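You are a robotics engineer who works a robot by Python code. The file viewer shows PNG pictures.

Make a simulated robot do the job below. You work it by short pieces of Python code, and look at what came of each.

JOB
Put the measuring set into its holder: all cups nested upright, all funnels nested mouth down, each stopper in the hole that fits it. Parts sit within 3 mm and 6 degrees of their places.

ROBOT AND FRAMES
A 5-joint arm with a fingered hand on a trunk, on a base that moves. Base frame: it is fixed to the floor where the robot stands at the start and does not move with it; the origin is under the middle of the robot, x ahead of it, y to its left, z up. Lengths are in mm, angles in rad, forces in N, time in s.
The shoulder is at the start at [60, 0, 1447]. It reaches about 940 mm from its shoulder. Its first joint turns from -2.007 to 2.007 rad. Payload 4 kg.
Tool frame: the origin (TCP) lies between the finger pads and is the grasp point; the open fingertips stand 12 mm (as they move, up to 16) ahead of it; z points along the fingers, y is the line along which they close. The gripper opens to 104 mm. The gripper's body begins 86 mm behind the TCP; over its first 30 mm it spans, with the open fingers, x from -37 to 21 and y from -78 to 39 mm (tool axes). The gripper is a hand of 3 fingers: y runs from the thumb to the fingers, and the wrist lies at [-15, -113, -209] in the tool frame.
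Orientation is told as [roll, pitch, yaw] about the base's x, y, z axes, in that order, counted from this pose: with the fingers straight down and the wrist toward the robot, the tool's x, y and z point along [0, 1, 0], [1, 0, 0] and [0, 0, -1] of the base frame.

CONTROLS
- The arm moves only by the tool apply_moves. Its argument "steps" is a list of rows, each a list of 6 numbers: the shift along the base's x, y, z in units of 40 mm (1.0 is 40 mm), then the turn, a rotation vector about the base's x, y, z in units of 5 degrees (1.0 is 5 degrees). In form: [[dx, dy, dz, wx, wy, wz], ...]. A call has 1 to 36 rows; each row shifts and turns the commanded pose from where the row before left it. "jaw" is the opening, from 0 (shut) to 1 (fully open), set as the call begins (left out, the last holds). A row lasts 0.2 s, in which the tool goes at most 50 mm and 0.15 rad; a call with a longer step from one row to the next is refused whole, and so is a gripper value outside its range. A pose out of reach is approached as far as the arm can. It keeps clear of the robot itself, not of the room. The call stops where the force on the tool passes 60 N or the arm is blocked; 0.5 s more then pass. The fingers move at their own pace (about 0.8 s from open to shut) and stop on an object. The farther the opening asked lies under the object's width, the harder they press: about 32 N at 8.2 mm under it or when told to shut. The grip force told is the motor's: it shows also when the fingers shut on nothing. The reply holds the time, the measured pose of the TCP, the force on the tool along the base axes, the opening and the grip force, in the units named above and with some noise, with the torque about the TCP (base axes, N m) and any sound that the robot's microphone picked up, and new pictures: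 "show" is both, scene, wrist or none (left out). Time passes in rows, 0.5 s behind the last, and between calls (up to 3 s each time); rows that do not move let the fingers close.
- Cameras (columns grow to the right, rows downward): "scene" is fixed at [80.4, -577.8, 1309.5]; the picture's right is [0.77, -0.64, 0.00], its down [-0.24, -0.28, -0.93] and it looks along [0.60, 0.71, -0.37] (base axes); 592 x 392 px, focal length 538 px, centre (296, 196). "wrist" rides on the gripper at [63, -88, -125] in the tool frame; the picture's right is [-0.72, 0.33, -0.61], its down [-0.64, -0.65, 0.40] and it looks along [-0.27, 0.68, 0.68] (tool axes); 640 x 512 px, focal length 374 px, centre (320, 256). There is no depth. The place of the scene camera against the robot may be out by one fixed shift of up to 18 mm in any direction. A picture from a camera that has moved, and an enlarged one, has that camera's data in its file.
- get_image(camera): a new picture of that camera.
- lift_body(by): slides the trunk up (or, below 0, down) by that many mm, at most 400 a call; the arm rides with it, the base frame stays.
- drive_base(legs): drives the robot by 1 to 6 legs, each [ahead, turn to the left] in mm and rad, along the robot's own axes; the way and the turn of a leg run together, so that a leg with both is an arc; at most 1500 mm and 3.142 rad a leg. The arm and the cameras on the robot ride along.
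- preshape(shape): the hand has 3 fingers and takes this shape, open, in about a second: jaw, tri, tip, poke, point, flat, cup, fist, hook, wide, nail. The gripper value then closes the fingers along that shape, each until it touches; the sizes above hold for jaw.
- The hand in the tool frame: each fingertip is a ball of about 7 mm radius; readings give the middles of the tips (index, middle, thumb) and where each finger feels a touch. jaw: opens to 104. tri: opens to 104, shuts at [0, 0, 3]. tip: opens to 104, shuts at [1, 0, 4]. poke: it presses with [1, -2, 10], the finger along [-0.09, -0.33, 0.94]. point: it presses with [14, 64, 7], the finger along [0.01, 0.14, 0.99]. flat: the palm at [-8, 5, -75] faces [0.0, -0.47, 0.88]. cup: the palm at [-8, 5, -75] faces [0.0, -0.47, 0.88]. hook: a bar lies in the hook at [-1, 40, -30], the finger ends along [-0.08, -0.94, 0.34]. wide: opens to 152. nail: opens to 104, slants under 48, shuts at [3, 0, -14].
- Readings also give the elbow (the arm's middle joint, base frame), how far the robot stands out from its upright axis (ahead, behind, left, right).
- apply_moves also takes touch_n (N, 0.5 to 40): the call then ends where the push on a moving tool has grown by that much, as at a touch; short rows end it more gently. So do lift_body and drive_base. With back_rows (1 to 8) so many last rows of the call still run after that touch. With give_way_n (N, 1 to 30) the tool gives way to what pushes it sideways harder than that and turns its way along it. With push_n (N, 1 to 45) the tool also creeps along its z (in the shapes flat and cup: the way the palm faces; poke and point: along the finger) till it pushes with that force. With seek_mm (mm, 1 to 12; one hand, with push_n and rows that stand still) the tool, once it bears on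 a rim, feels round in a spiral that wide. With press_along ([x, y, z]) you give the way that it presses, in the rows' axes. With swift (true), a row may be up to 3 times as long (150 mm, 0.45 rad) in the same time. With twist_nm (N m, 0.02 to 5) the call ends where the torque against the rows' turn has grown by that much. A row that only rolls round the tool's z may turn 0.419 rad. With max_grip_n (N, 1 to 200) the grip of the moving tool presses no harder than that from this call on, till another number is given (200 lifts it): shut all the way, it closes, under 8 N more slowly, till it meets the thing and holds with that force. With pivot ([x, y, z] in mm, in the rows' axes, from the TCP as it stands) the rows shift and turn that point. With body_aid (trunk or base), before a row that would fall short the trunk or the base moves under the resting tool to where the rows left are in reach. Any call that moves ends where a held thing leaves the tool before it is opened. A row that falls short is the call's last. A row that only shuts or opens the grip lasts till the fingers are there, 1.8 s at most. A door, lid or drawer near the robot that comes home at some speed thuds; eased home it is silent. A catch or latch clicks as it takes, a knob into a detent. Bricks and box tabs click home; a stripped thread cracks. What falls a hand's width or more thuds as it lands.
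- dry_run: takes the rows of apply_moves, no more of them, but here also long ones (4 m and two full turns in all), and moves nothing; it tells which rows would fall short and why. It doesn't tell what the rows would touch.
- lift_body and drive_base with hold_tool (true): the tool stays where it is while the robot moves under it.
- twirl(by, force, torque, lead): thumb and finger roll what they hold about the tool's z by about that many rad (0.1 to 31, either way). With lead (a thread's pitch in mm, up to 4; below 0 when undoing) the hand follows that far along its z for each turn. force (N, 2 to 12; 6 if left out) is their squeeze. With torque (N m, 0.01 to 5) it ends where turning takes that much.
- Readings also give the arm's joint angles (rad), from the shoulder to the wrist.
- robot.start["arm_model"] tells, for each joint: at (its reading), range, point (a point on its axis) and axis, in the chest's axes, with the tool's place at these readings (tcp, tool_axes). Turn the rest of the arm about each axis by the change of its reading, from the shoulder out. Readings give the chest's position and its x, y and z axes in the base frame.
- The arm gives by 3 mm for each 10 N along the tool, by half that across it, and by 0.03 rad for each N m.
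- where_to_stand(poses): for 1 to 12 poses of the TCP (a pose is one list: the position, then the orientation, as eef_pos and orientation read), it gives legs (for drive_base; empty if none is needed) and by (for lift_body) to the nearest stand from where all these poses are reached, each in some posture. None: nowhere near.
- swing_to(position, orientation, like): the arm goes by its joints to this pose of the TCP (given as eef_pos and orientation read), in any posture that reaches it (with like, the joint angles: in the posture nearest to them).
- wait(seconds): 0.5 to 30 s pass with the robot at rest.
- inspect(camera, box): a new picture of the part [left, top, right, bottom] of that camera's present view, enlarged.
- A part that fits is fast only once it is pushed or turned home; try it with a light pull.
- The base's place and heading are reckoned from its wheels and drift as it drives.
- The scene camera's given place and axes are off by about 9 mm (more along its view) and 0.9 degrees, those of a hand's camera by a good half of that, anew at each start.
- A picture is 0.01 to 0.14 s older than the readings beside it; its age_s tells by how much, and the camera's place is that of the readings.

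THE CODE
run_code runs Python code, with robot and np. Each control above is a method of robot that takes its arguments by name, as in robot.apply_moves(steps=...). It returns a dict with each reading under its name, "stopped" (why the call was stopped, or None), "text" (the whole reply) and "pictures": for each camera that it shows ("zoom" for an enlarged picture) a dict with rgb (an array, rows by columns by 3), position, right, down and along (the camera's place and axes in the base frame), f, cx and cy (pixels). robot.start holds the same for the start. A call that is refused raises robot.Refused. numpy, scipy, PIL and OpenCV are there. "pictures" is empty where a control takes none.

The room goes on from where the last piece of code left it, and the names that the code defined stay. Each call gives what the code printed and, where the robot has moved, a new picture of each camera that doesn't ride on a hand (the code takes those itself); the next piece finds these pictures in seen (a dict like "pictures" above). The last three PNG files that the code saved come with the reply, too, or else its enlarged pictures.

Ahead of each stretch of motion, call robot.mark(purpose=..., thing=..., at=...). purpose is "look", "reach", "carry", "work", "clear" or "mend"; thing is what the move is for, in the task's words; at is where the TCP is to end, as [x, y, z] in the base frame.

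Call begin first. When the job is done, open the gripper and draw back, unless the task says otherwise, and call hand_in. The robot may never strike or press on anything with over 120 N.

Request:
begin()

```text
The code runs in /workdir/runs/start0.
t: 0.0
eef_pos: [276.1, 168.9, 1019.8]
orientation: [0.004, 0.0, 0.602]
contact_force: [0.3, 0.1, -0.1]
ft_torque: [0.03, -0.03, 0.03]
opening: 103.6
finger_force: 0.0
shape: jaw
fingertips: [[5.6, 58.0, 2.8], [-11.7, 59.0, 5.1], [0.5, -59.4, 1.9]]
joint angles: [-0.607, 1.171, 0.0, 2.56, 0.0, -1.236, 0.007]
elbow: [327.3, 185.4, 1545.5]
trunk travel left (down, up): [-960.0, 30.0]
robot x, y, heading: [3.7, -3.1, 0.008]
stands out: [412.0, 286.0, 326.0, 326.0]
chest position: [-0.7, -0.5, 1446.7]
chest axes: [[1.0, 0.0, 0.0], [0.0, 1.0, -0.0002], [0.0, 0.0002, 1.0]]
at 0 s; pictures: scene
```

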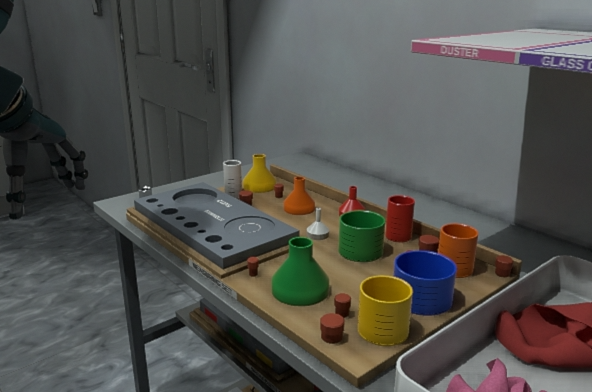

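```python
import json
s=robot.start
print({k:v for k,v in s.items() if k not in('pictures','text')})
p=s['pictures']['scene']
print({k:v for k,v in p.items() if k!='rgb'})
r=robot.inspect(camera='scene',box=[110,130,330,300])
r=robot.inspect(camera='scene',box=[260,170,540,392])
r=robot.get_image(camera='wrist')
print(r['text'])
from PIL import Image
Image.fromarray(r['pictures']['wrist']['rgb']).save('w0.png')
```

```text
{'stopped': None, 't': 0.0, 'eef_pos': [276.1, 168.9, 1019.8], 'orientation': [0.004, 0.0, 0.602], 'contact_force': [0.3, 0.1, -0.1], 'ft_torque': [0.03, -0.03, 0.03], 'opening': 103.6, 'finger_force': 0.0, 'shape': 'jaw', 'fingertips': [[5.6, 58.0, 2.8], [-11.7, 59.0, 5.1], [0.5, -59.4, 1.9]], 'joint angles': [-0.607, 1.171, 0.0, 2.56, 0.0, -1.236, 0.007], 'elbow': [327.3, 185.4, 1545.5], 'trunk travel left (down, up)': [-960.0, 30.0], 'robot x, y, heading': [3.7, -3.1, 0.008], 'stands out': [412.0, 286.0, 326.0, 326.0], 'chest position': [-0.7, -0.5, 1446.7], 'chest axes': [[1.0, 0.0, 0.0], [0.0, 1.0, -0.0002], [0.0, 0.0002, 1.0]], 'arm_model': {'at': [-0.60807, 1.17112, 0.0, 2.56005, 0.0, -1.23517, 0.00663], 'range': [[-1.95477, 1.95477], [-0.31416, 2.70526], [0.0, 0.0], [0.03491, 2.56563], [0.0, 0.0], [-2.00713, 2.00713], [-3.00197, 3.00197]], 'point': [[60.0, -0.2, -99.9], [60.0, -0.2, 0.1], [136.9, 53.3, 39.7], [328.5, 186.7, 97.8], [302.2, 168.4, -17.4], [192.2, 91.8, -217.8], [226.7, 115.9, -273.7]], 'axis': [[0.0, 0.0002, -1.0], [-0.5713, 0.8207, 0.0001], [0.0, 0.0, 0.0], [-0.5713, 0.8207, 0.0001], [0.0, 0.0, 0.0], [-0.5713, 0.8207, 0.0001], [0.4939, 0.344, -0.7986]], 'slides': [False, False, False, False, False, False, False], 'tcp': [276.6, 169.3, -427.0], 'tool_axes': [[-0.5669, 0.8238, 0.0042], [0.8238, 0.5669, 0.0001], [-0.0023, 0.0035,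 -1.0]]}}
{'position': array([  80.4, -577.8, 1309.5]), 'right': array([ 0.766 , -0.6429,  0.    ]), 'down': array([-0.2357, -0.2808, -0.9304]), 'along': array([ 0.5981,  0.7126, -0.3666]), 'f': 538.5, 'cx': 296.0, 'cy': 196.0, 'age_s': 0.035}
taken
at 0 s; pictures: w0.png
```

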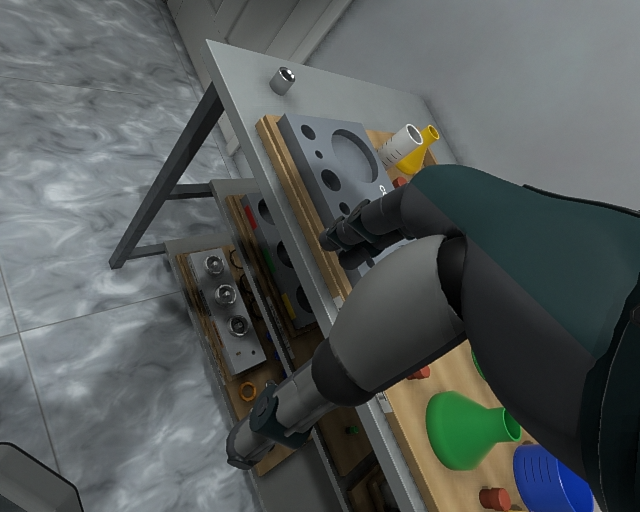

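```python
def sv(r,name,key=None):
    pics=r['pictures']
    k=key or list(pics.keys())[0]
    Image.fromarray(pics[k]['rgb']).save(name+'.png')
    P[name]=pics[k]
    return pics[k]
P={}
P['s0']=robot.start['pictures']['scene']
P['w0']=r['pictures']['wrist']
a=sv(robot.inspect(camera='scene',box=[120,140,320,290]),'z1')
print(a['rgb'].shape,{k:v for k,v in a.items() if k!='rgb'})
a=sv(robot.inspect(camera='scene',box=[260,170,530,392]),'z2')
print(a['rgb'].shape,{k:v for k,v in a.items() if k!='rgb'})
a=sv(robot.inspect(camera='scene',box=[210,140,360,260]),'z3')
print(a['rgb'].shape,{k:v for k,v in a.items() if k!='rgb'})
```

```text
(392, 592, 3) {'position': array([  80.4, -577.8, 1309.5]), 'right': array([ 0.766 , -0.6429,  0.    ]), 'down': array([-0.2357, -0.2808, -0.9304]), 'along': array([ 0.5981,  0.7126, -0.3666]), 'f': 1407.3, 'cx': 494.6, 'cy': 146.3, 'age_s': 0.035}
(392, 592, 3) {'position': array([  80.4, -577.8, 1309.5]), 'right': array([ 0.766 , -0.6429,  0.    ]), 'down': array([-0.2357, -0.2808, -0.9304]), 'along': array([ 0.5981,  0.7126, -0.3666]), 'f': 950.9, 'cx': 121.2, 'cy': 45.9, 'age_s': 0.035}
(392, 592, 3) {'position': array([  80.4, -577.8, 1309.5]), 'right': array([ 0.766 , -0.6429,  0.    ]), 'down': array([-0.2357, -0.2808, -0.9304]), 'along': array([ 0.5981,  0.7126, -0.3666]), 'f': 1759.1, 'cx': 331.9, 'cy': 182.9, 'age_s': 0.035}
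at 0 s; pictures: z1.png, z2.png, z3.png
```

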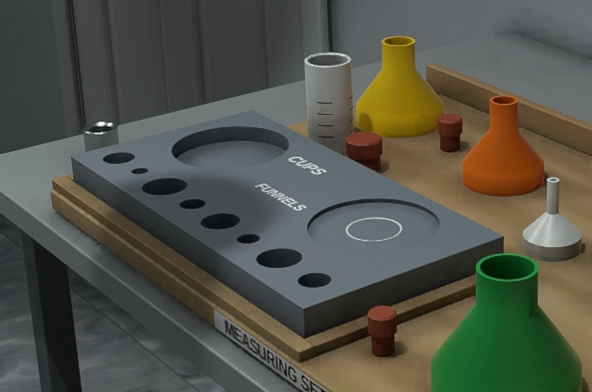

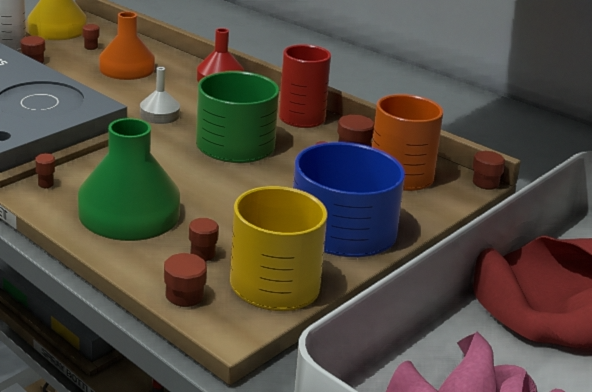

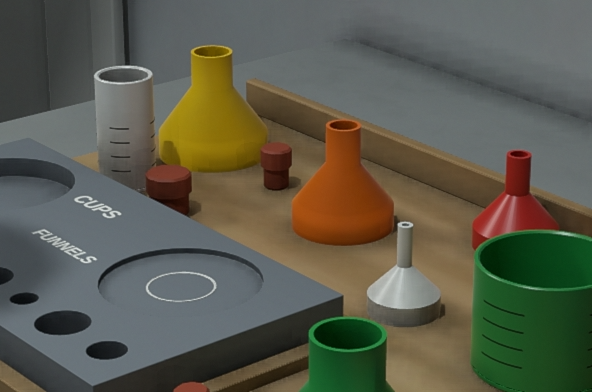

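```python
a=sv(robot.inspect(camera='scene',box=[380,185,530,290]),'z4')
a=sv(robot.inspect(camera='scene',box=[260,230,420,350]),'z5')
a=sv(robot.inspect(camera='wrist',box=[250,50,450,250]),'z6')
print({k:v for k,v in a.items() if k!='rgb'})
print({k:v for k,v in P['w0'].items() if k!='rgb'})
```

```text
{'position': array([ 169.5,  171.6, 1141.7]), 'right': array([ 0.6775, -0.4103,  0.6105]), 'down': array([-0.1755, -0.8962, -0.4075]), 'along': array([ 0.7143,  0.1689, -0.6792]), 'f': 956.8, 'cx': 243.2, 'cy': 527.4, 'age_s': 0.027}
{'position': array([ 169.5,  171.6, 1141.7]), 'right': array([ 0.6775, -0.4103,  0.6105]), 'down': array([-0.1755, -0.8962, -0.4075]), 'along': array([ 0.7143,  0.1689, -0.6792]), 'f': 373.7, 'cx': 320.0, 'cy': 256.0, 'age_s': 0.027}
at 0 s; pictures: z4.png, z5.png, z6.png
```

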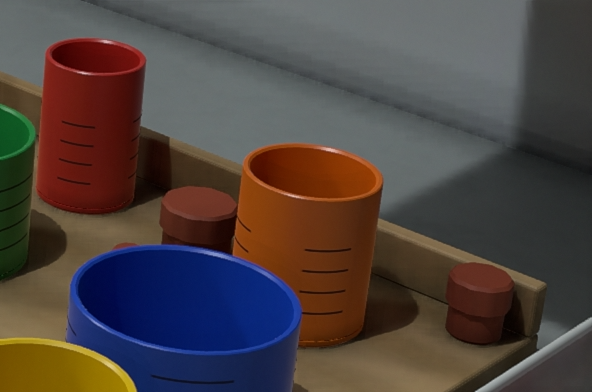

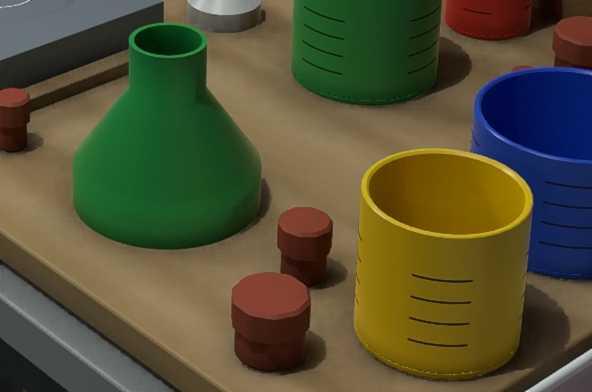

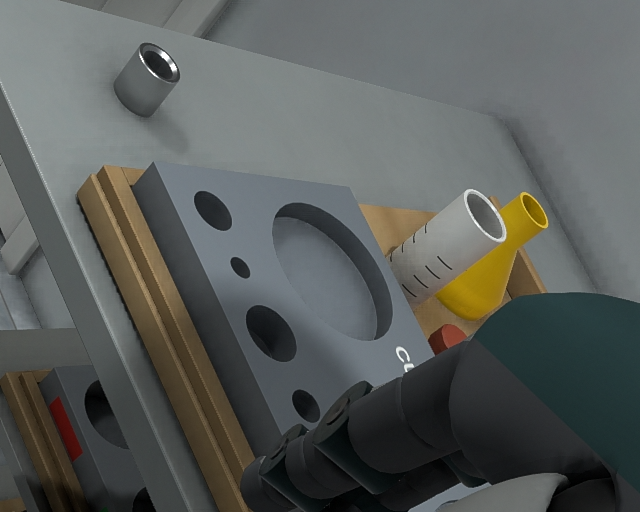

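```python
def ray(p,u,v):
    d=np.array(p['along'])+np.array(p['right'])*(u-p['cx'])/p['f']+np.array(p['down'])*(v-p['cy'])/p['f']
    return np.array(p['position'],float),d/np.linalg.norm(d)
def tri(*obs):
    A=np.zeros((3,3));b=np.zeros(3);R=[]
    for p,u,v in obs:
        o,d=ray(P[p] if isinstance(p,str) else p,u,v);M=np.eye(3)-np.outer(d,d);A+=M;b+=M@o;R.append((o,M))
    x=np.linalg.solve(A,b)
    return x.round(1),[round(float(np.linalg.norm(M@(x-o))),1) for o,M in R]
def onz(p,u,v,z):
    o,d=ray(P[p] if isinstance(p,str) else p,u,v);return o+d*(z-o[2])/d[2]
def proj(p,X):
    p=P[p] if isinstance(p,str) else p
    X=np.asarray(X,float)-np.array(p['position']);z=X@np.array(p['along'])
    return np.stack([p['cx']+p['f']*(X@np.array(p['right']))/z,p['cy']+p['f']*(X@np.array(p['down']))/z],-1)
print('hole1',tri(('z1',119,158),('z6',213,210)))
print('hole2',tri(('z1',140,171),('z6',240,267)))
print('hole3',tri(('z1',164,187),('z6',271,333)))
print('hole4',tri(('z1',192,204),('z6',306,406)))
print('corner FL',tri(('z1',71,156),('z6',154,162)))
print('corner BL',tri(('z1',251,110),('z6',350,186)))
print('white rim',tri(('z1',328,60),('z6',485,216)))
print('yel fun',tri(('z1',398,41),('z6',534,211)))
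print('socket',tri(('z1',100,127),('z6',159,62)))
print('green fun',tri(('z2',129,128),('w0',513,425)))
print('tray FL',tri(('z1',52,183),('z6',91,176)))
```

```text
hole1 (array([505.1, 384.4, 896.5]), [5.2, 5.2])
hole2 (array([507.8, 354.9, 894.3]), [5.2, 5.2])
hole3 (array([509.9, 320.8, 891.9]), [4.9, 4.9])
hole4 (array([512.6, 283.5, 889.9]), [5.0, 5.0])
corner FL (array([475.2, 403.8, 900.6]), [4.6, 4.6])
corner BL (array([641.7, 416.2, 892.4]), [7.7, 7.7])
white rim (array([691.2, 369.3, 935.6]), [10.3, 10.3])
yel fun (array([773.6, 382.4, 931.8]), [11.1, 11.1])
socket (array([536.9, 487.8, 883.6]), [6.0, 6.0])
green fun (array([565.9,  -6.4, 929.1]), [7.1, 7.1])
tray FL (array([460.1, 412.9, 878.2]), [5.8, 5.8])
at 0 s; pictures: none, as the robot has not moved
```

```python
import time, cv2, os
print(os.cpu_count())
SZ={'scene':(592,392,538.5,296.,196.),'wrist':(640,512,373.7,320.,256.)}
def mosaic(cam,box,k,name):
    W,H,f0,cx0,cy0=SZ[cam]
    tw,th=W/k,H/k
    l,t,r_,b=box
    nx=max(1,int(np.ceil((r_-l-tw)/(tw-2)))+1);ny=max(1,int(np.ceil((b-t-th)/(th-2)))+1)
    xs=np.linspace(l,max(l,r_-tw),nx);ys=np.linspace(t,max(t,b-th),ny)
    OW,OH=int(round(max(r_-l,tw)*k)),int(round(max(b-t,th)*k))
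    out=np.zeros((OH,OW,3),np.float32);wt=np.zeros((OH,OW),np.float32)
    F=f0*k;CX=(cx0-l)*k;CY=(cy0-t)*k;ps=[]
    for y in ys:
        for x in xs:
            p=robot.inspect(camera=cam,box=[float(x),float(y),float(x+tw),float(y+th)])['pictures']['zoom'];ps.append(p)
            s_=F/p['f']
            # continuous coords: pixel centre i+0.5
            M=np.array([[s_,0,CX-s_*p['cx']+0.5*s_-0.5],[0,s_,CY-s_*p['cy']+0.5*s_-0.5]])
            w=np.ones((H,W),np.float32)*1e-3;w[2:-2,2:-2]=1
            out+=cv2.warpAffine(p['rgb'].astype(np.float32)*w[...,None],M,(OW,OH));wt+=cv2.warpAffine(w,M,(OW,OH))
    out=(out/np.maximum(wt,1e-6)[...,None]).clip(0,255).astype(np.uint8)
    q={kk:np.mean([p[kk] for p in ps],0) for kk in('position','right','down','along')}
    q.update(rgb=out,f=F,cx=CX,cy=CY,cam=cam,spread=float(np.std([p['position'] for p in ps],0).max()))
    P[name]=q
    return q
t0=time.time()
q=mosaic('scene',[110,140,530,392],6,'S0');print(time.time()-t0,q['rgb'].shape,q['spread'])
Image.fromarray(q['rgb']).save('S0.png')
t0=time.time()
q=mosaic('wrist',[230,50,620,512],4,'W0');print(time.time()-t0,q['rgb'].shape,q['spread'])
Image.fromarray(q['rgb']).save('W0.png')
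```

```text
2
18.1148943901062 (1512, 2520, 3) 1.4210854715202004e-14
11.50188684463501 (1848, 1560, 3) 2.2737367544323206e-13
at 0 s; pictures: W0.png
```

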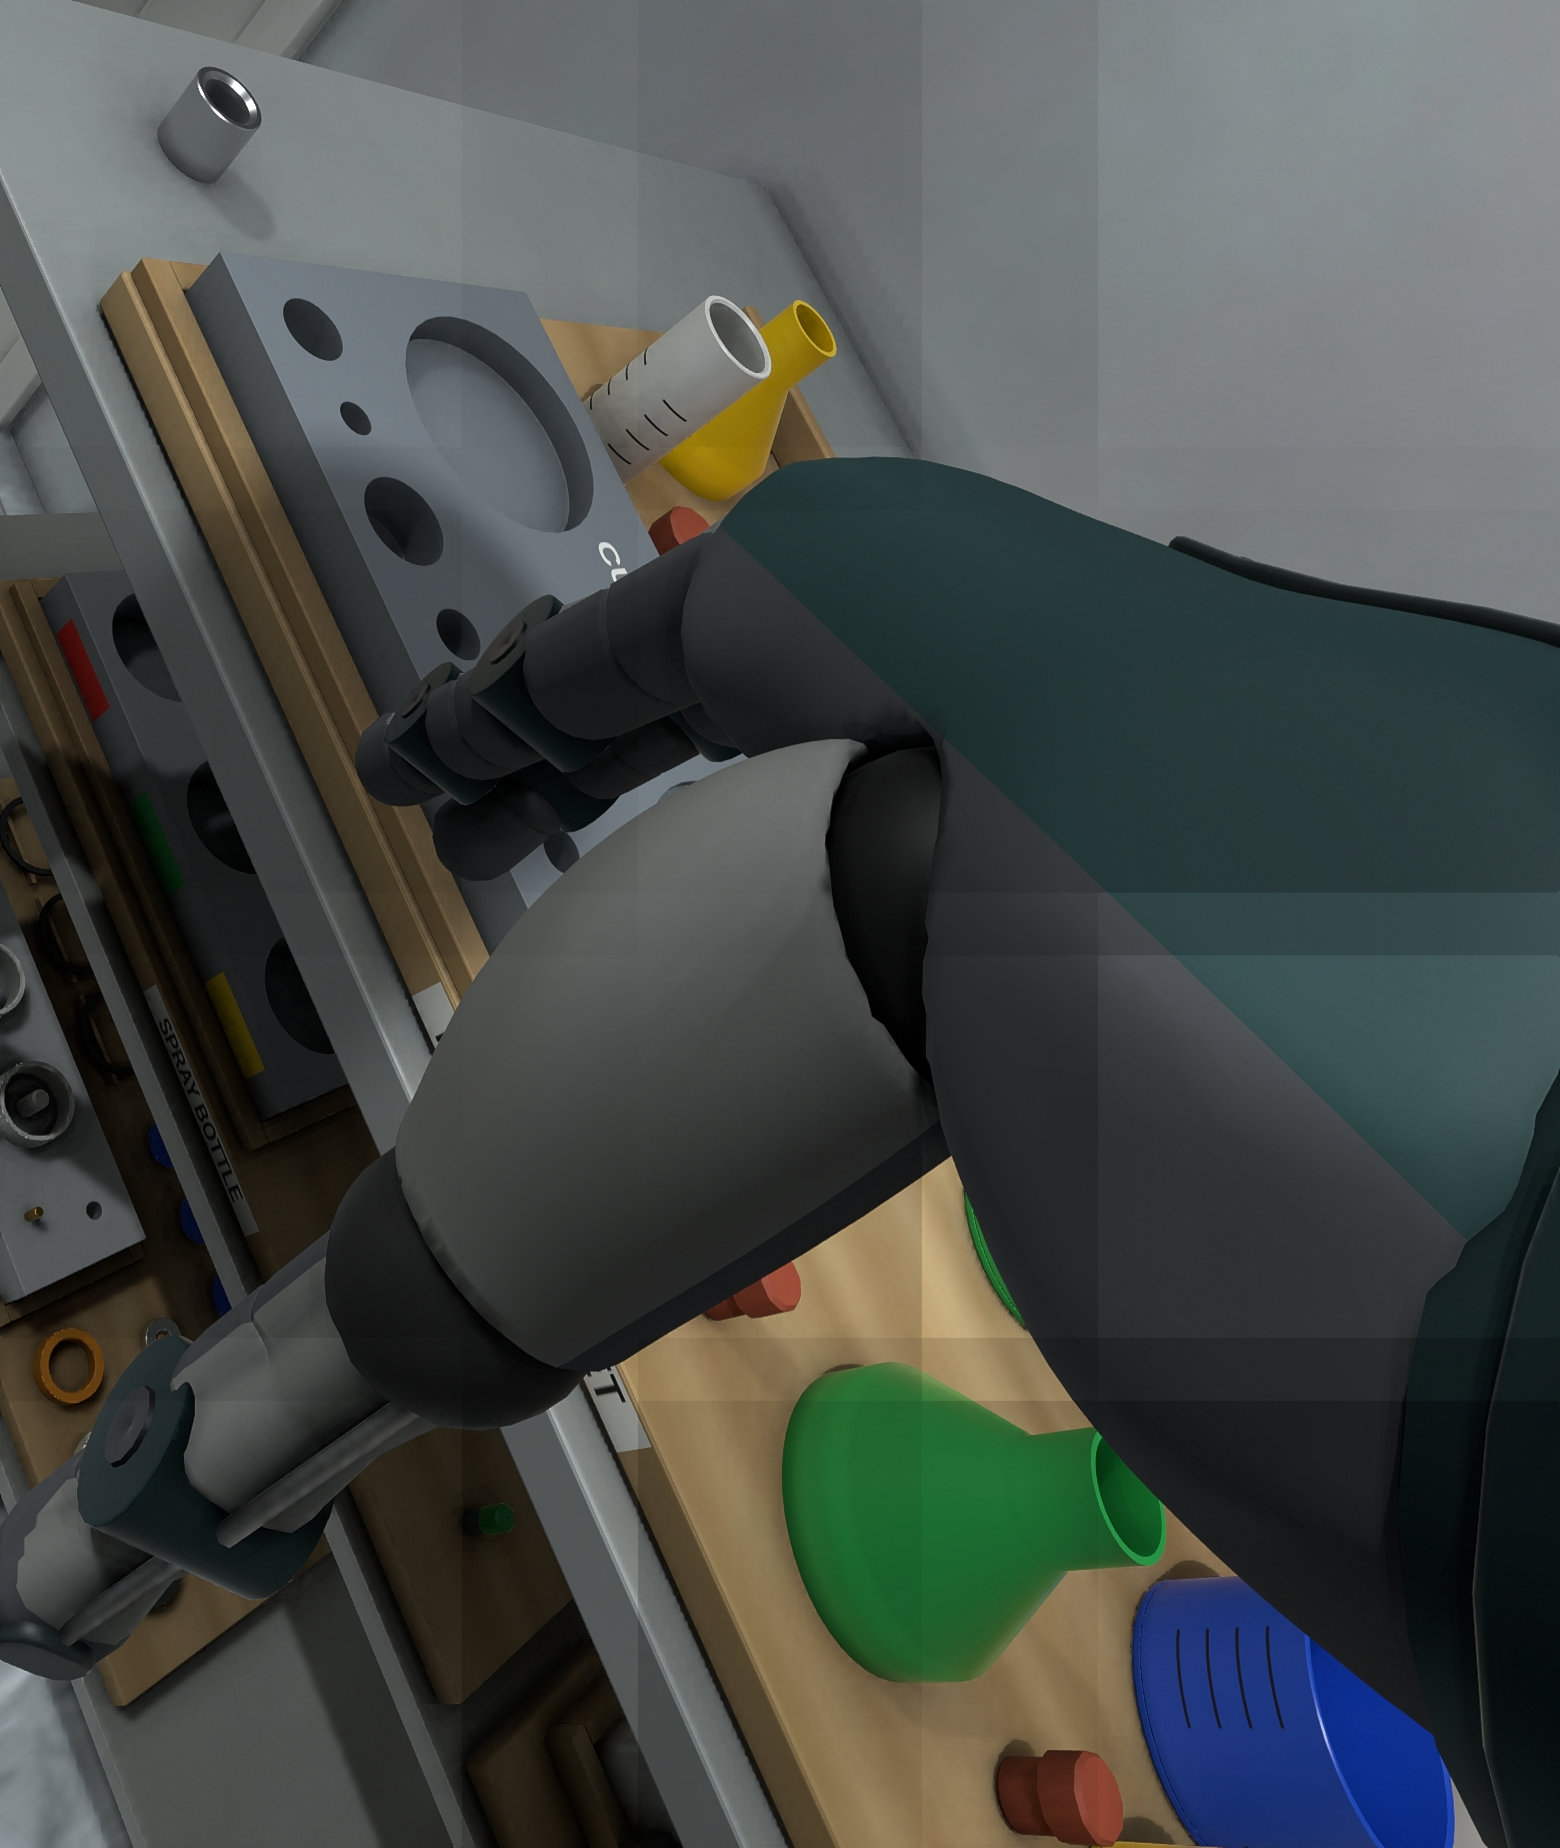

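View /workdir/runs/start0/S0.png

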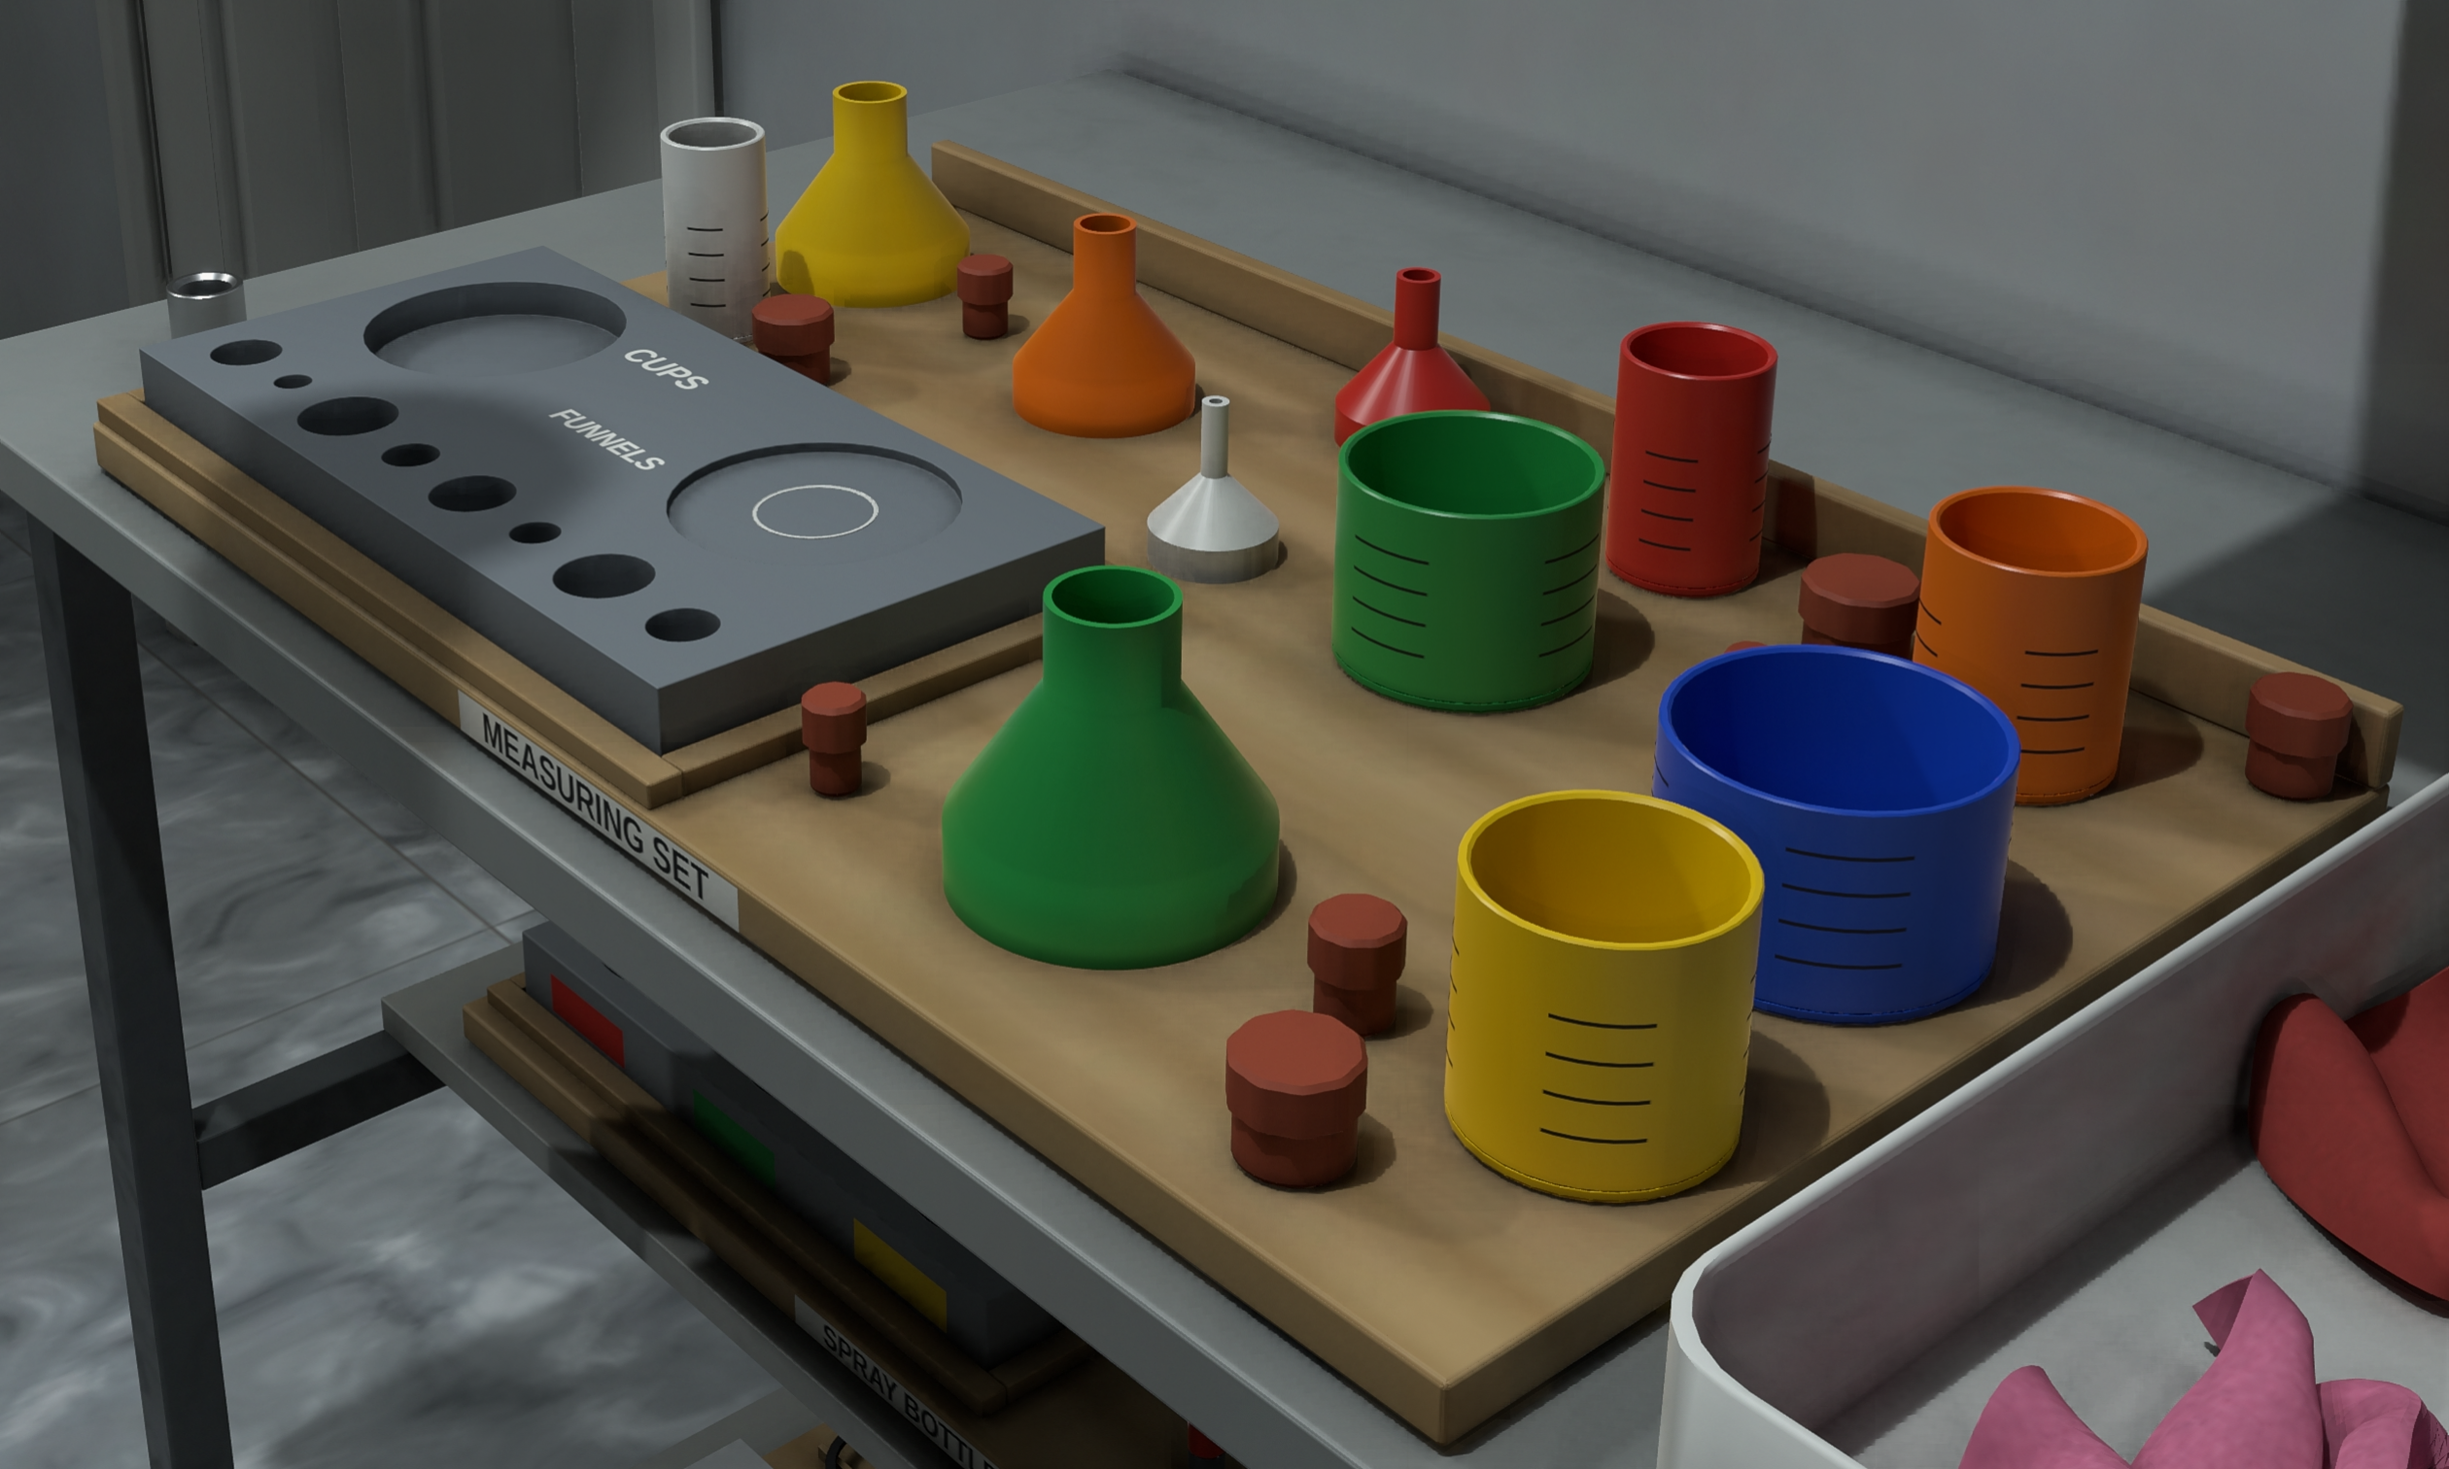

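```python
from scipy.optimize import least_squares
from scipy.spatial.transform import Rotation as Rot
K=2520/2474
def corr(p,dp,dr,local=False):
    B=np.array([p['right'],p['down'],p['along']],float).T
    U,_,Vt=np.linalg.svd(B);B=U@Vt
    q=dict(p)
    if local:
        q['position']=np.array(p['position'])+B@dp;B=B@Rot.from_rotvec(dr).as_matrix()
    else:
        q['position']=np.array(p['position'])+dp;B=Rot.from_rotvec(dr).as_matrix()@B
    q['right'],q['down'],q['along']=B.T
    return q
pts={'FL':((141,352),(220,253),1),'BL':((549,249),(527,292),1),'h1':((248,356),(312,329),1),'h2':((296,385),(355,418),1),'h3':((351,420),(403,521),1),'h4':((414,459),(458,634),1),
'wc':((720,134),(738,337),0),'yf':((878,93),(814,328),0),'sock':((207,288),(229,98),0),'gf':((1124,602),(1128,1496),0),'D':((1371,930),(1098,1798),0),'C':((842,705),(781,1287),0),
'BR':((1116,533),None,1),'FR':((666,696),None,1)}
names=list(pts)
def unpack(x):
    cs=corr(P['S0'],x[0:3],x[3:6]);cw=corr(P['W0'],x[6:9],x[9:12],True)
    X={n:x[13+3*i:16+3*i] for i,n in enumerate(names)}
    return cs,cw,X
def res(x):
    cs,cw,X=unpack(x);r=[x[0:3]/10,x[3:6]/0.01,x[6:9]/3.5,x[9:12]/0.006]
    for n in names:
        a,b,h=pts[n]
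        r.append((proj(cs,X[n])-np.array(a)*K)/2)
        if b: r.append((proj(cw,X[n])-np.array(b))/2)
        if h: r.append([(X[n][2]-x[12])/0.1])
    r.append((X['FL']+X['BR']-X['FR']-X['BL'])/0.1);r.append([(X['FL']-X['FR'])@(X['BR']-X['FR'])/300/0.1])
    r.append([(X['C'][2]-X['D'][2])/0.5])
    return np.concatenate(r)
x0=np.r_[np.zeros(12),890,np.concatenate([onz('S0',pts[n][0][0]*K,pts[n][0][1]*K,890) for n in names])]
o=least_squares(res,x0,x_scale='jac');cs,cw,X=unpack(o.x)
np.set_printoptions(precision=3,suppress=True,linewidth=160)
print(o.x[:13],o.cost)
for n in names:print(n,X[n].round(1))
print(np.sqrt(np.diag(np.linalg.inv(o.jac.T@o.jac)))[:16])
```

```text
[ 11.896  -5.207 -21.193  -0.008  -0.004  -0.011   0.336  -1.374  -2.696  -0.004   0.003  -0.006 854.937] 7.384636824554455
FL [524.4 443.  854.9]
BL [694.9 443.3 854.9]
h1 [552.1 415.1 854.9]
h2 [552.6 379.6 854.9]
h3 [552.3 339.4 854.9]
h4 [552.6 296.4 854.9]
wc [739.7 387.3 906.5]
yf [825.2 400.3 903.1]
sock [594.8 539.2 834.1]
gf [589.9 -19.7 911.6]
D [ 593.8 -110.8  854.2]
C [560.4  67.4 854.4]
BR [695.5 104.  854.9]
FR [525.  103.7 854.9]
[5.732 9.85  5.453 0.003 0.004 0.006 3.37  3.447 3.377 0.004 0.005 0.004 6.538 7.281 7.476 6.54 ]
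at 0 s; pictures: none, as the robot has not moved
```

```python
P['S0c']=cs
def zfrom(p,XY,u,v):
    o,d=ray(p,u,v);t=((np.array(XY)-o[:2])@d[:2])/(d[:2]@d[:2]);return o[2]+t*d[2]
# tray level from stopper D / green funnel
print('tray from gf',zfrom(cs,X['gf'][:2]-np.array([0.67,0.74])*43,1122*K,979*K))
print('holder FR bottom',zfrom(cs,X['FR'][:2],668*K,760*K))
ZT=824
print('tray FR',onz(cs,1459*K,1403*K,ZT),'BR',onz(cs,2413*K,795*K,ZT),'FL',onz(cs,95*K,428*K,ZT), 'table',onz(cs,0,443*K,ZT-18),onz(cs,1380*K,1484*K,ZT-18))
objs={'c_blue':((1857,738),365,(1860,1035),340),'c_green':((1487,468),268,(1480,718),262),'c_yellow':((1627,878),309,(1615,1215),298),'c_orange':((2058,537),222,(2045,813),212),'c_red':((1716,353),158,(1700,602),153),'c_white':((720,134),105,(728,347),103),
'f_green':((1124,602),140,(1122,979),338),'f_yellow':((878,93),75,(882,310),196),'f_orange':((1116,226),63,(1115,442),184),'f_white':((1228,405),28,(1225,589),133),
'sB':((995,268),56,(995,342),46),'sC':((842,705),65,(844,804),52),'sD':((1371,930),99,(1367,1046),83),'sE':((1310,1062),142,(1306,1199),125),'sG':((2323,706),107,(2311,807),88)}
M0={}
for n,(top,wt,bot,wb) in objs.items():
    f=onz(cs,bot[0]*K,bot[1]*K,ZT);dirn=f[:2]-cs['position'][:2];dirn/=np.linalg.norm(dirn);c=f.copy()
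    for _ in range(5):
        dep=(c-cs['position'])@cs['along'];cosx=np.cos(np.arctan((bot[0]*K-cs['cx'])/cs['f']));rb=wb*K/2*dep/cs['f']*cosx;c[:2]=f[:2]+dirn*rb
    zt=zfrom(cs,c[:2],top[0]*K,top[1]*K);T=onz(cs,top[0]*K,top[1]*K,zt);rt=wt*K/2*((T-cs['position'])@cs['along'])/cs['f']*cosx
    M0[n]=(T[0],T[1],zt-ZT,rb,rt);print(n,T.round(1),'h',round(zt-ZT,1),'Db',round(2*rb,1),'Dt',round(2*rt,1))
for n,(u,v,w,z) in {'sA':(802,313,83,854.5),'sF':(1878,586,122,854.5),'sH':(1768,664,55,854.5),'f_red':(1432,277,45,891),'cuprec':(500,333,266,855),'funrec':(822,508,300,855),'h1':(248,356,73,855),'h2':(296,385,40,855),'h3':(351,420,103,855),'h4':(414,459,59,855),'h5':(477,498,89,855),'h6':(540,538,53,855),'h7':(610,582,104,855),'h8':(689,631,76,855)}.items():
    T=onz(cs,u*K,v*K,z);cosx=np.cos(np.arctan((u*K-cs['cx'])/cs['f']));d=w*K*((T-cs['position'])@cs['along'])/cs['f']*cosx;M0[n]=(T[0],T[1],z-ZT,d/2,d/2);print(n,T.round(1),round(d,1))
```

```text
tray from gf 823.2760956059225
holder FR bottom 834.3009248626889
tray FR [ 510.166 -221.781  824.   ] BR [ 912.643 -222.403  824.   ] FL [509.959 457.77  824.   ] table [492.872 507.329 806.   ] [ 494.697 -214.385  806.   ]
c_blue [ 720.7 -161.2  885. ] h 61.0 Db 88.3 Dt 92.6
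c_green [766.8  12.5 888.7] h 64.7 Db 82.0 Dt 81.9
c_yellow [ 611.  -176.2  892.9] h 68.9 Db 71.6 Dt 71.8
c_orange [ 843.6 -138.5  897.2] h 73.2 Db 60.1 Dt 61.3
c_red [869.7   8.  901.7] h 77.7 Db 50.2 Dt 50.4
c_white [743.8 393.3 904.5] h 80.5 Db 40.4 Dt 40.2
f_green [591.6 -17.9 910.5] h 86.5 Db 92.9 Dt 37.1
f_yellow [826.8 402.5 902.4] h 78.4 Db 80.8 Dt 30.2
f_orange [810.8 237.3 895. ] h 71.0 Db 68.7 Dt 23.0
f_white [752.7 114.1 880.2] h 56.2 Db 44.5 Dt 9.2
sB [821.9 321.5 851.5] h 27.5 Db 18.1 Dt 21.9
sC [563.6  71.8 852.1] h 28.1 Db 15.0 Dt 18.5
sD [ 596.5 -108.2  851.4] h 27.4 Db 21.2 Dt 24.9
sE [ 544.3 -139.7  851.8] h 27.8 Db 29.8 Dt 33.4
sG [ 893.6 -200.5  850.7] h 26.7 Db 24.0 Dt 28.9
sA [731.1 324.  854.5] 30.9
sF [852.1 -74.5 854.5] 36.6
sH [784.5 -85.3 854.5] 15.8
f_red [869.9 134.5 891. ] 15.9
cuprec [633.2 376.8 855. ] 95.9
funrec [634.3 178.4 855. ] 96.6
h1 [552.  414.8 855. ] 25.4
h2 [552.5 379.4 855. ] 13.6
h3 [552.3 339.2 855. ] 34.4
h4 [552.5 296.5 855. ] 19.2
h5 [552.7 256.  855. ] 28.4
h6 [552.6 217.  855. ] 16.5
h7 [552.6 176.3 855. ] 31.6
h8 [552.8 133.4 855. ] 22.4
at 0 s; pictures: none, as the robot has not moved
```

```python
q=mosaic('scene',[0,0,592,392],3,'S0f')
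Image.fromarray(q['rgb']).save('S0f.png')
```

```text
at 0 s; pictures: S0f.png
```

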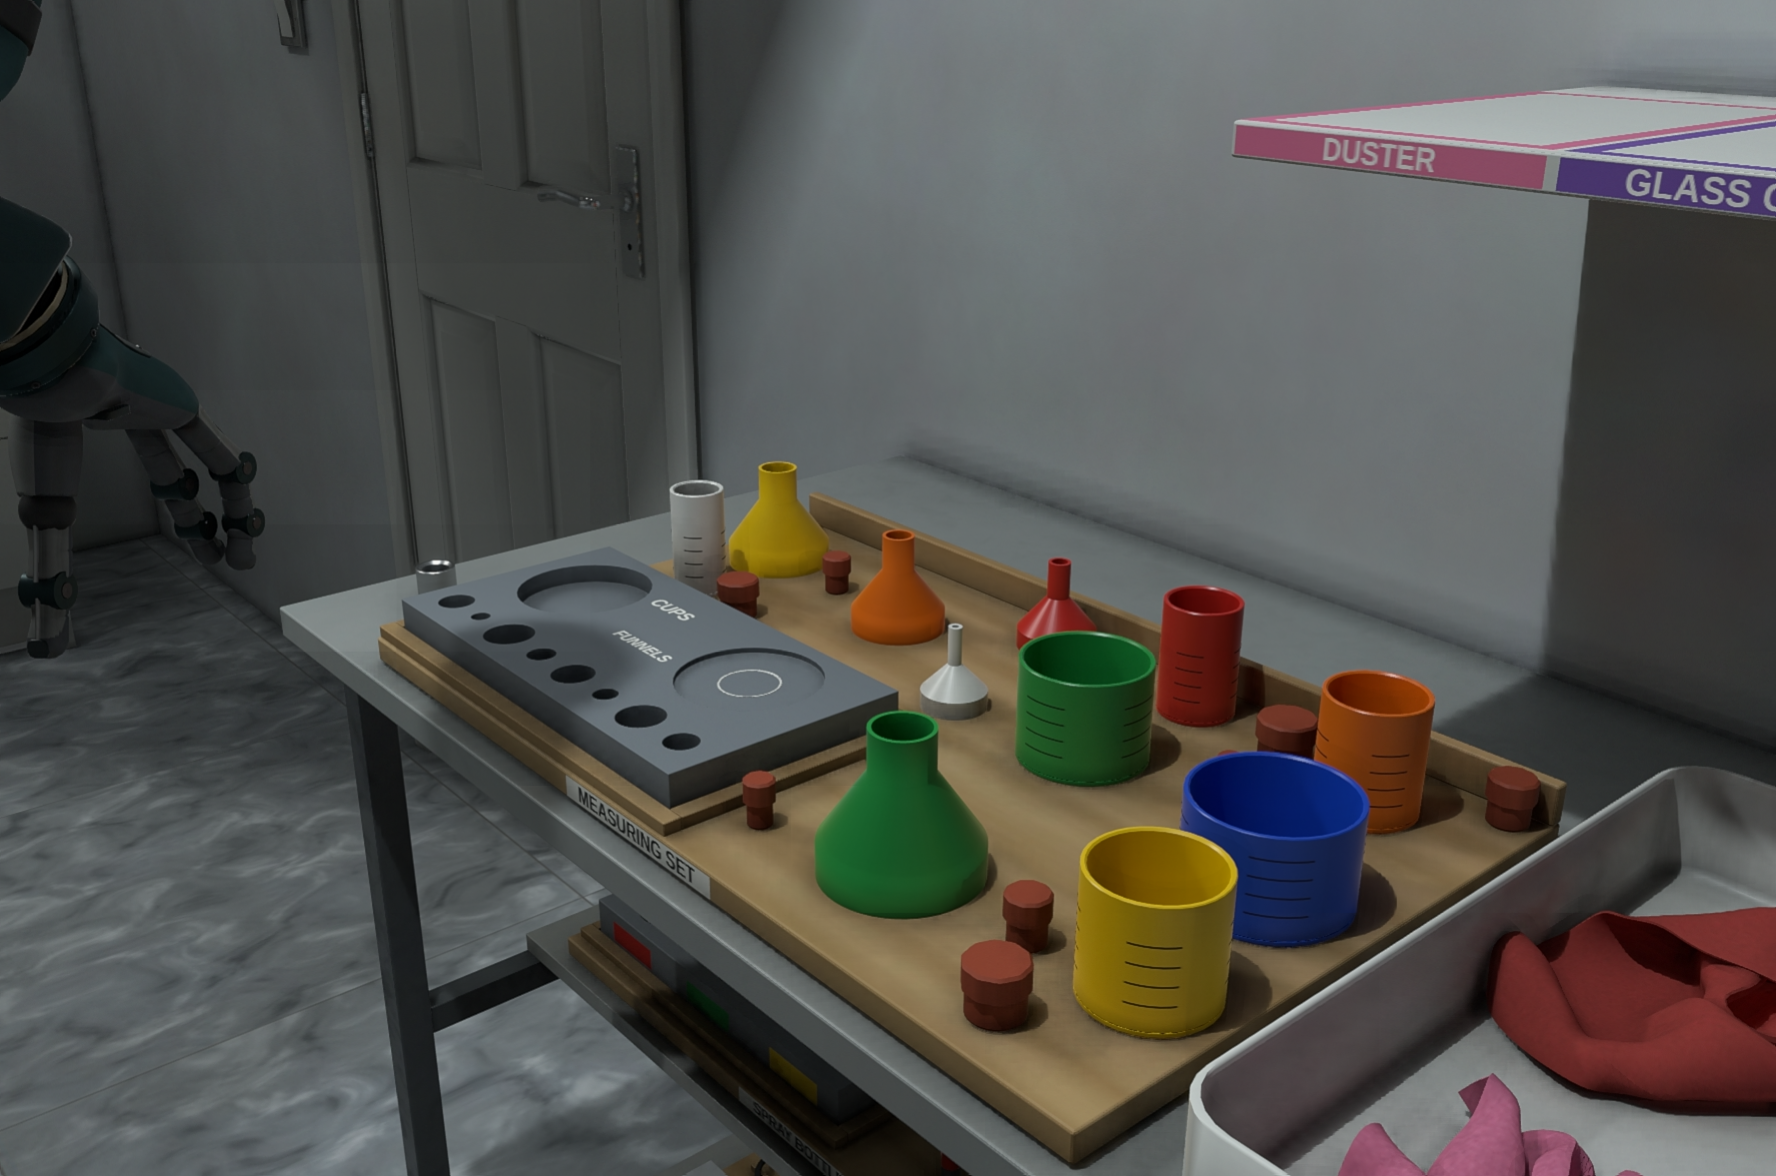

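```python
R0=np.array([[0,1,0],[1,0,0],[0,0,-1]],float).T
def Rtool(ori): return Rot.from_euler('xyz',ori).as_matrix()@R0
st=robot.start
Rt=Rtool(st['orientation']);print(Rt.T)
tips=[np.array(st['eef_pos'])+Rt@np.array(t) for t in st['fingertips']]
csf=corr(P['S0f'],o.x[0:3],o.x[3:6])
print(proj(csf,tips), proj(cw,tips))
def onx(p,u,v,x):
    o_,d=ray(p,u,v);return o_+d*(x-o_[0])/d[0]
def ony(p,u,v,y):
    o_,d=ray(p,u,v);return o_+d*(y-o_[1])/d[1]
w=onz(csf,905,455,806);print('table back corner',w, onz(csf,1540,672,806))
for xb in (w[0],w[0]+20):
    b=onx(csf,1580,86,xb);f_=ony(csf,1237,122,b[1]);print('shelf back',b,'front',f_,'under',ony(csf,1233,155,b[1]))
def pose(x,y,z,bx=0,by=0): return [x,y,z,0,0,float(np.arctan2(y-by,x-60-bx))]
print(robot.where_to_stand(poses=[pose(893,-200,845,150),pose(827,402,900,150),pose(544,-140,845,150),pose(552,133,865,150)])['text'])
```

```text
[[-0.566  0.824  0.004]
 [ 0.824  0.566 -0.   ]
 [-0.002  0.003 -1.   ]]
[[189.72  532.641]
 [222.284 539.857]
 [ 21.734 621.499]] [[ 443.534  777.748]
 [ 521.675  861.185]
 [  76.976 1723.341]]
table back corner [1136.178  599.985  806.   ] [1140.374  -88.817  806.   ]
shelf back [1136.178  -50.902 1207.677] front [ 785.18   -50.902 1205.633] under [ 784.198  -50.902 1189.301]
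shelf back [1156.178  -40.708 1206.132] front [ 798.455  -40.708 1204.049] under [ 797.454  -40.708 1187.404]
legs: [[150.0, 0.0], [0.0, -0.262]]
by: -200.0
at 0 s; pictures: scene
```

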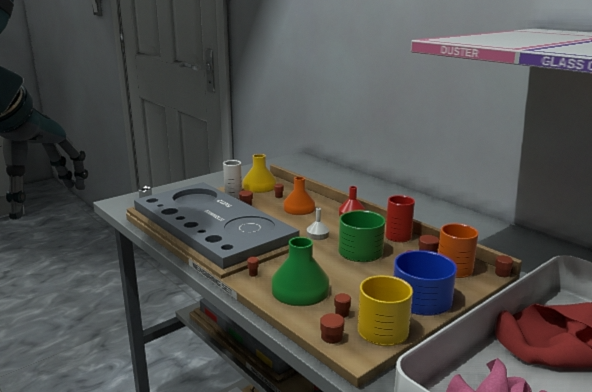

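```python
def show(img,name,box=None,s=1,gain=1,marks=None,grid=0):
    im=img if box is None else img[max(0,box[1]):box[3],max(0,box[0]):box[2]]
    ox,oy=(0,0) if box is None else (max(0,box[0]),max(0,box[1]))
    im=(255*(im/255.)**(1/gain)).astype(np.uint8)
    im=cv2.resize(im,None,fx=s,fy=s,interpolation=cv2.INTER_CUBIC if s>1 else cv2.INTER_AREA)
    for m in marks or []:
        c=m[3] if len(m)>3 else (0,255,0)
        cv2.circle(im,(int((m[0]-ox)*s*16-8),int((m[1]-oy)*s*16-8)),int(m[2]*s*16),c,1,cv2.LINE_AA,4)
    if grid:
        for x in range((ox//grid+1)*grid,ox+int(im.shape[1]/s),grid):
            cv2.line(im,(int((x-ox)*s),0),(int((x-ox)*s),8),(255,255,0),1);cv2.putText(im,str(x),(int((x-ox)*s)-12,20),0,0.4,(255,255,0))
        for y in range((oy//grid+1)*grid,oy+int(im.shape[0]/s),grid):
            cv2.line(im,(0,int((y-oy)*s)),(8,int((y-oy)*s)),(255,255,0),1);cv2.putText(im,str(y),(10,int((y-oy)*s)+4),0,0.4,(255,255,0))
    if name: Image.fromarray(im).save(name+'.png')
    return im
def ballmarks(c,T,r=7,col=(0,255,0)):
    return [(*proj(c,t),r*c['f']/((t-c['position'])@c['along']),col) for t in T]
q=mosaic('scene',[0,155,98.67,220.33],6,'S0h')
q2=mosaic('wrist',[200,180,400,490],4,'W0h')
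show(q['rgb'],'a',s=2,gain=1.8,marks=ballmarks(q,tips),grid=50)
show(q2['rgb'],'b',s=1,gain=1.6,marks=ballmarks(q2,tips),grid=50)
```

```text
at 0 s; pictures: a.png, b.png
```

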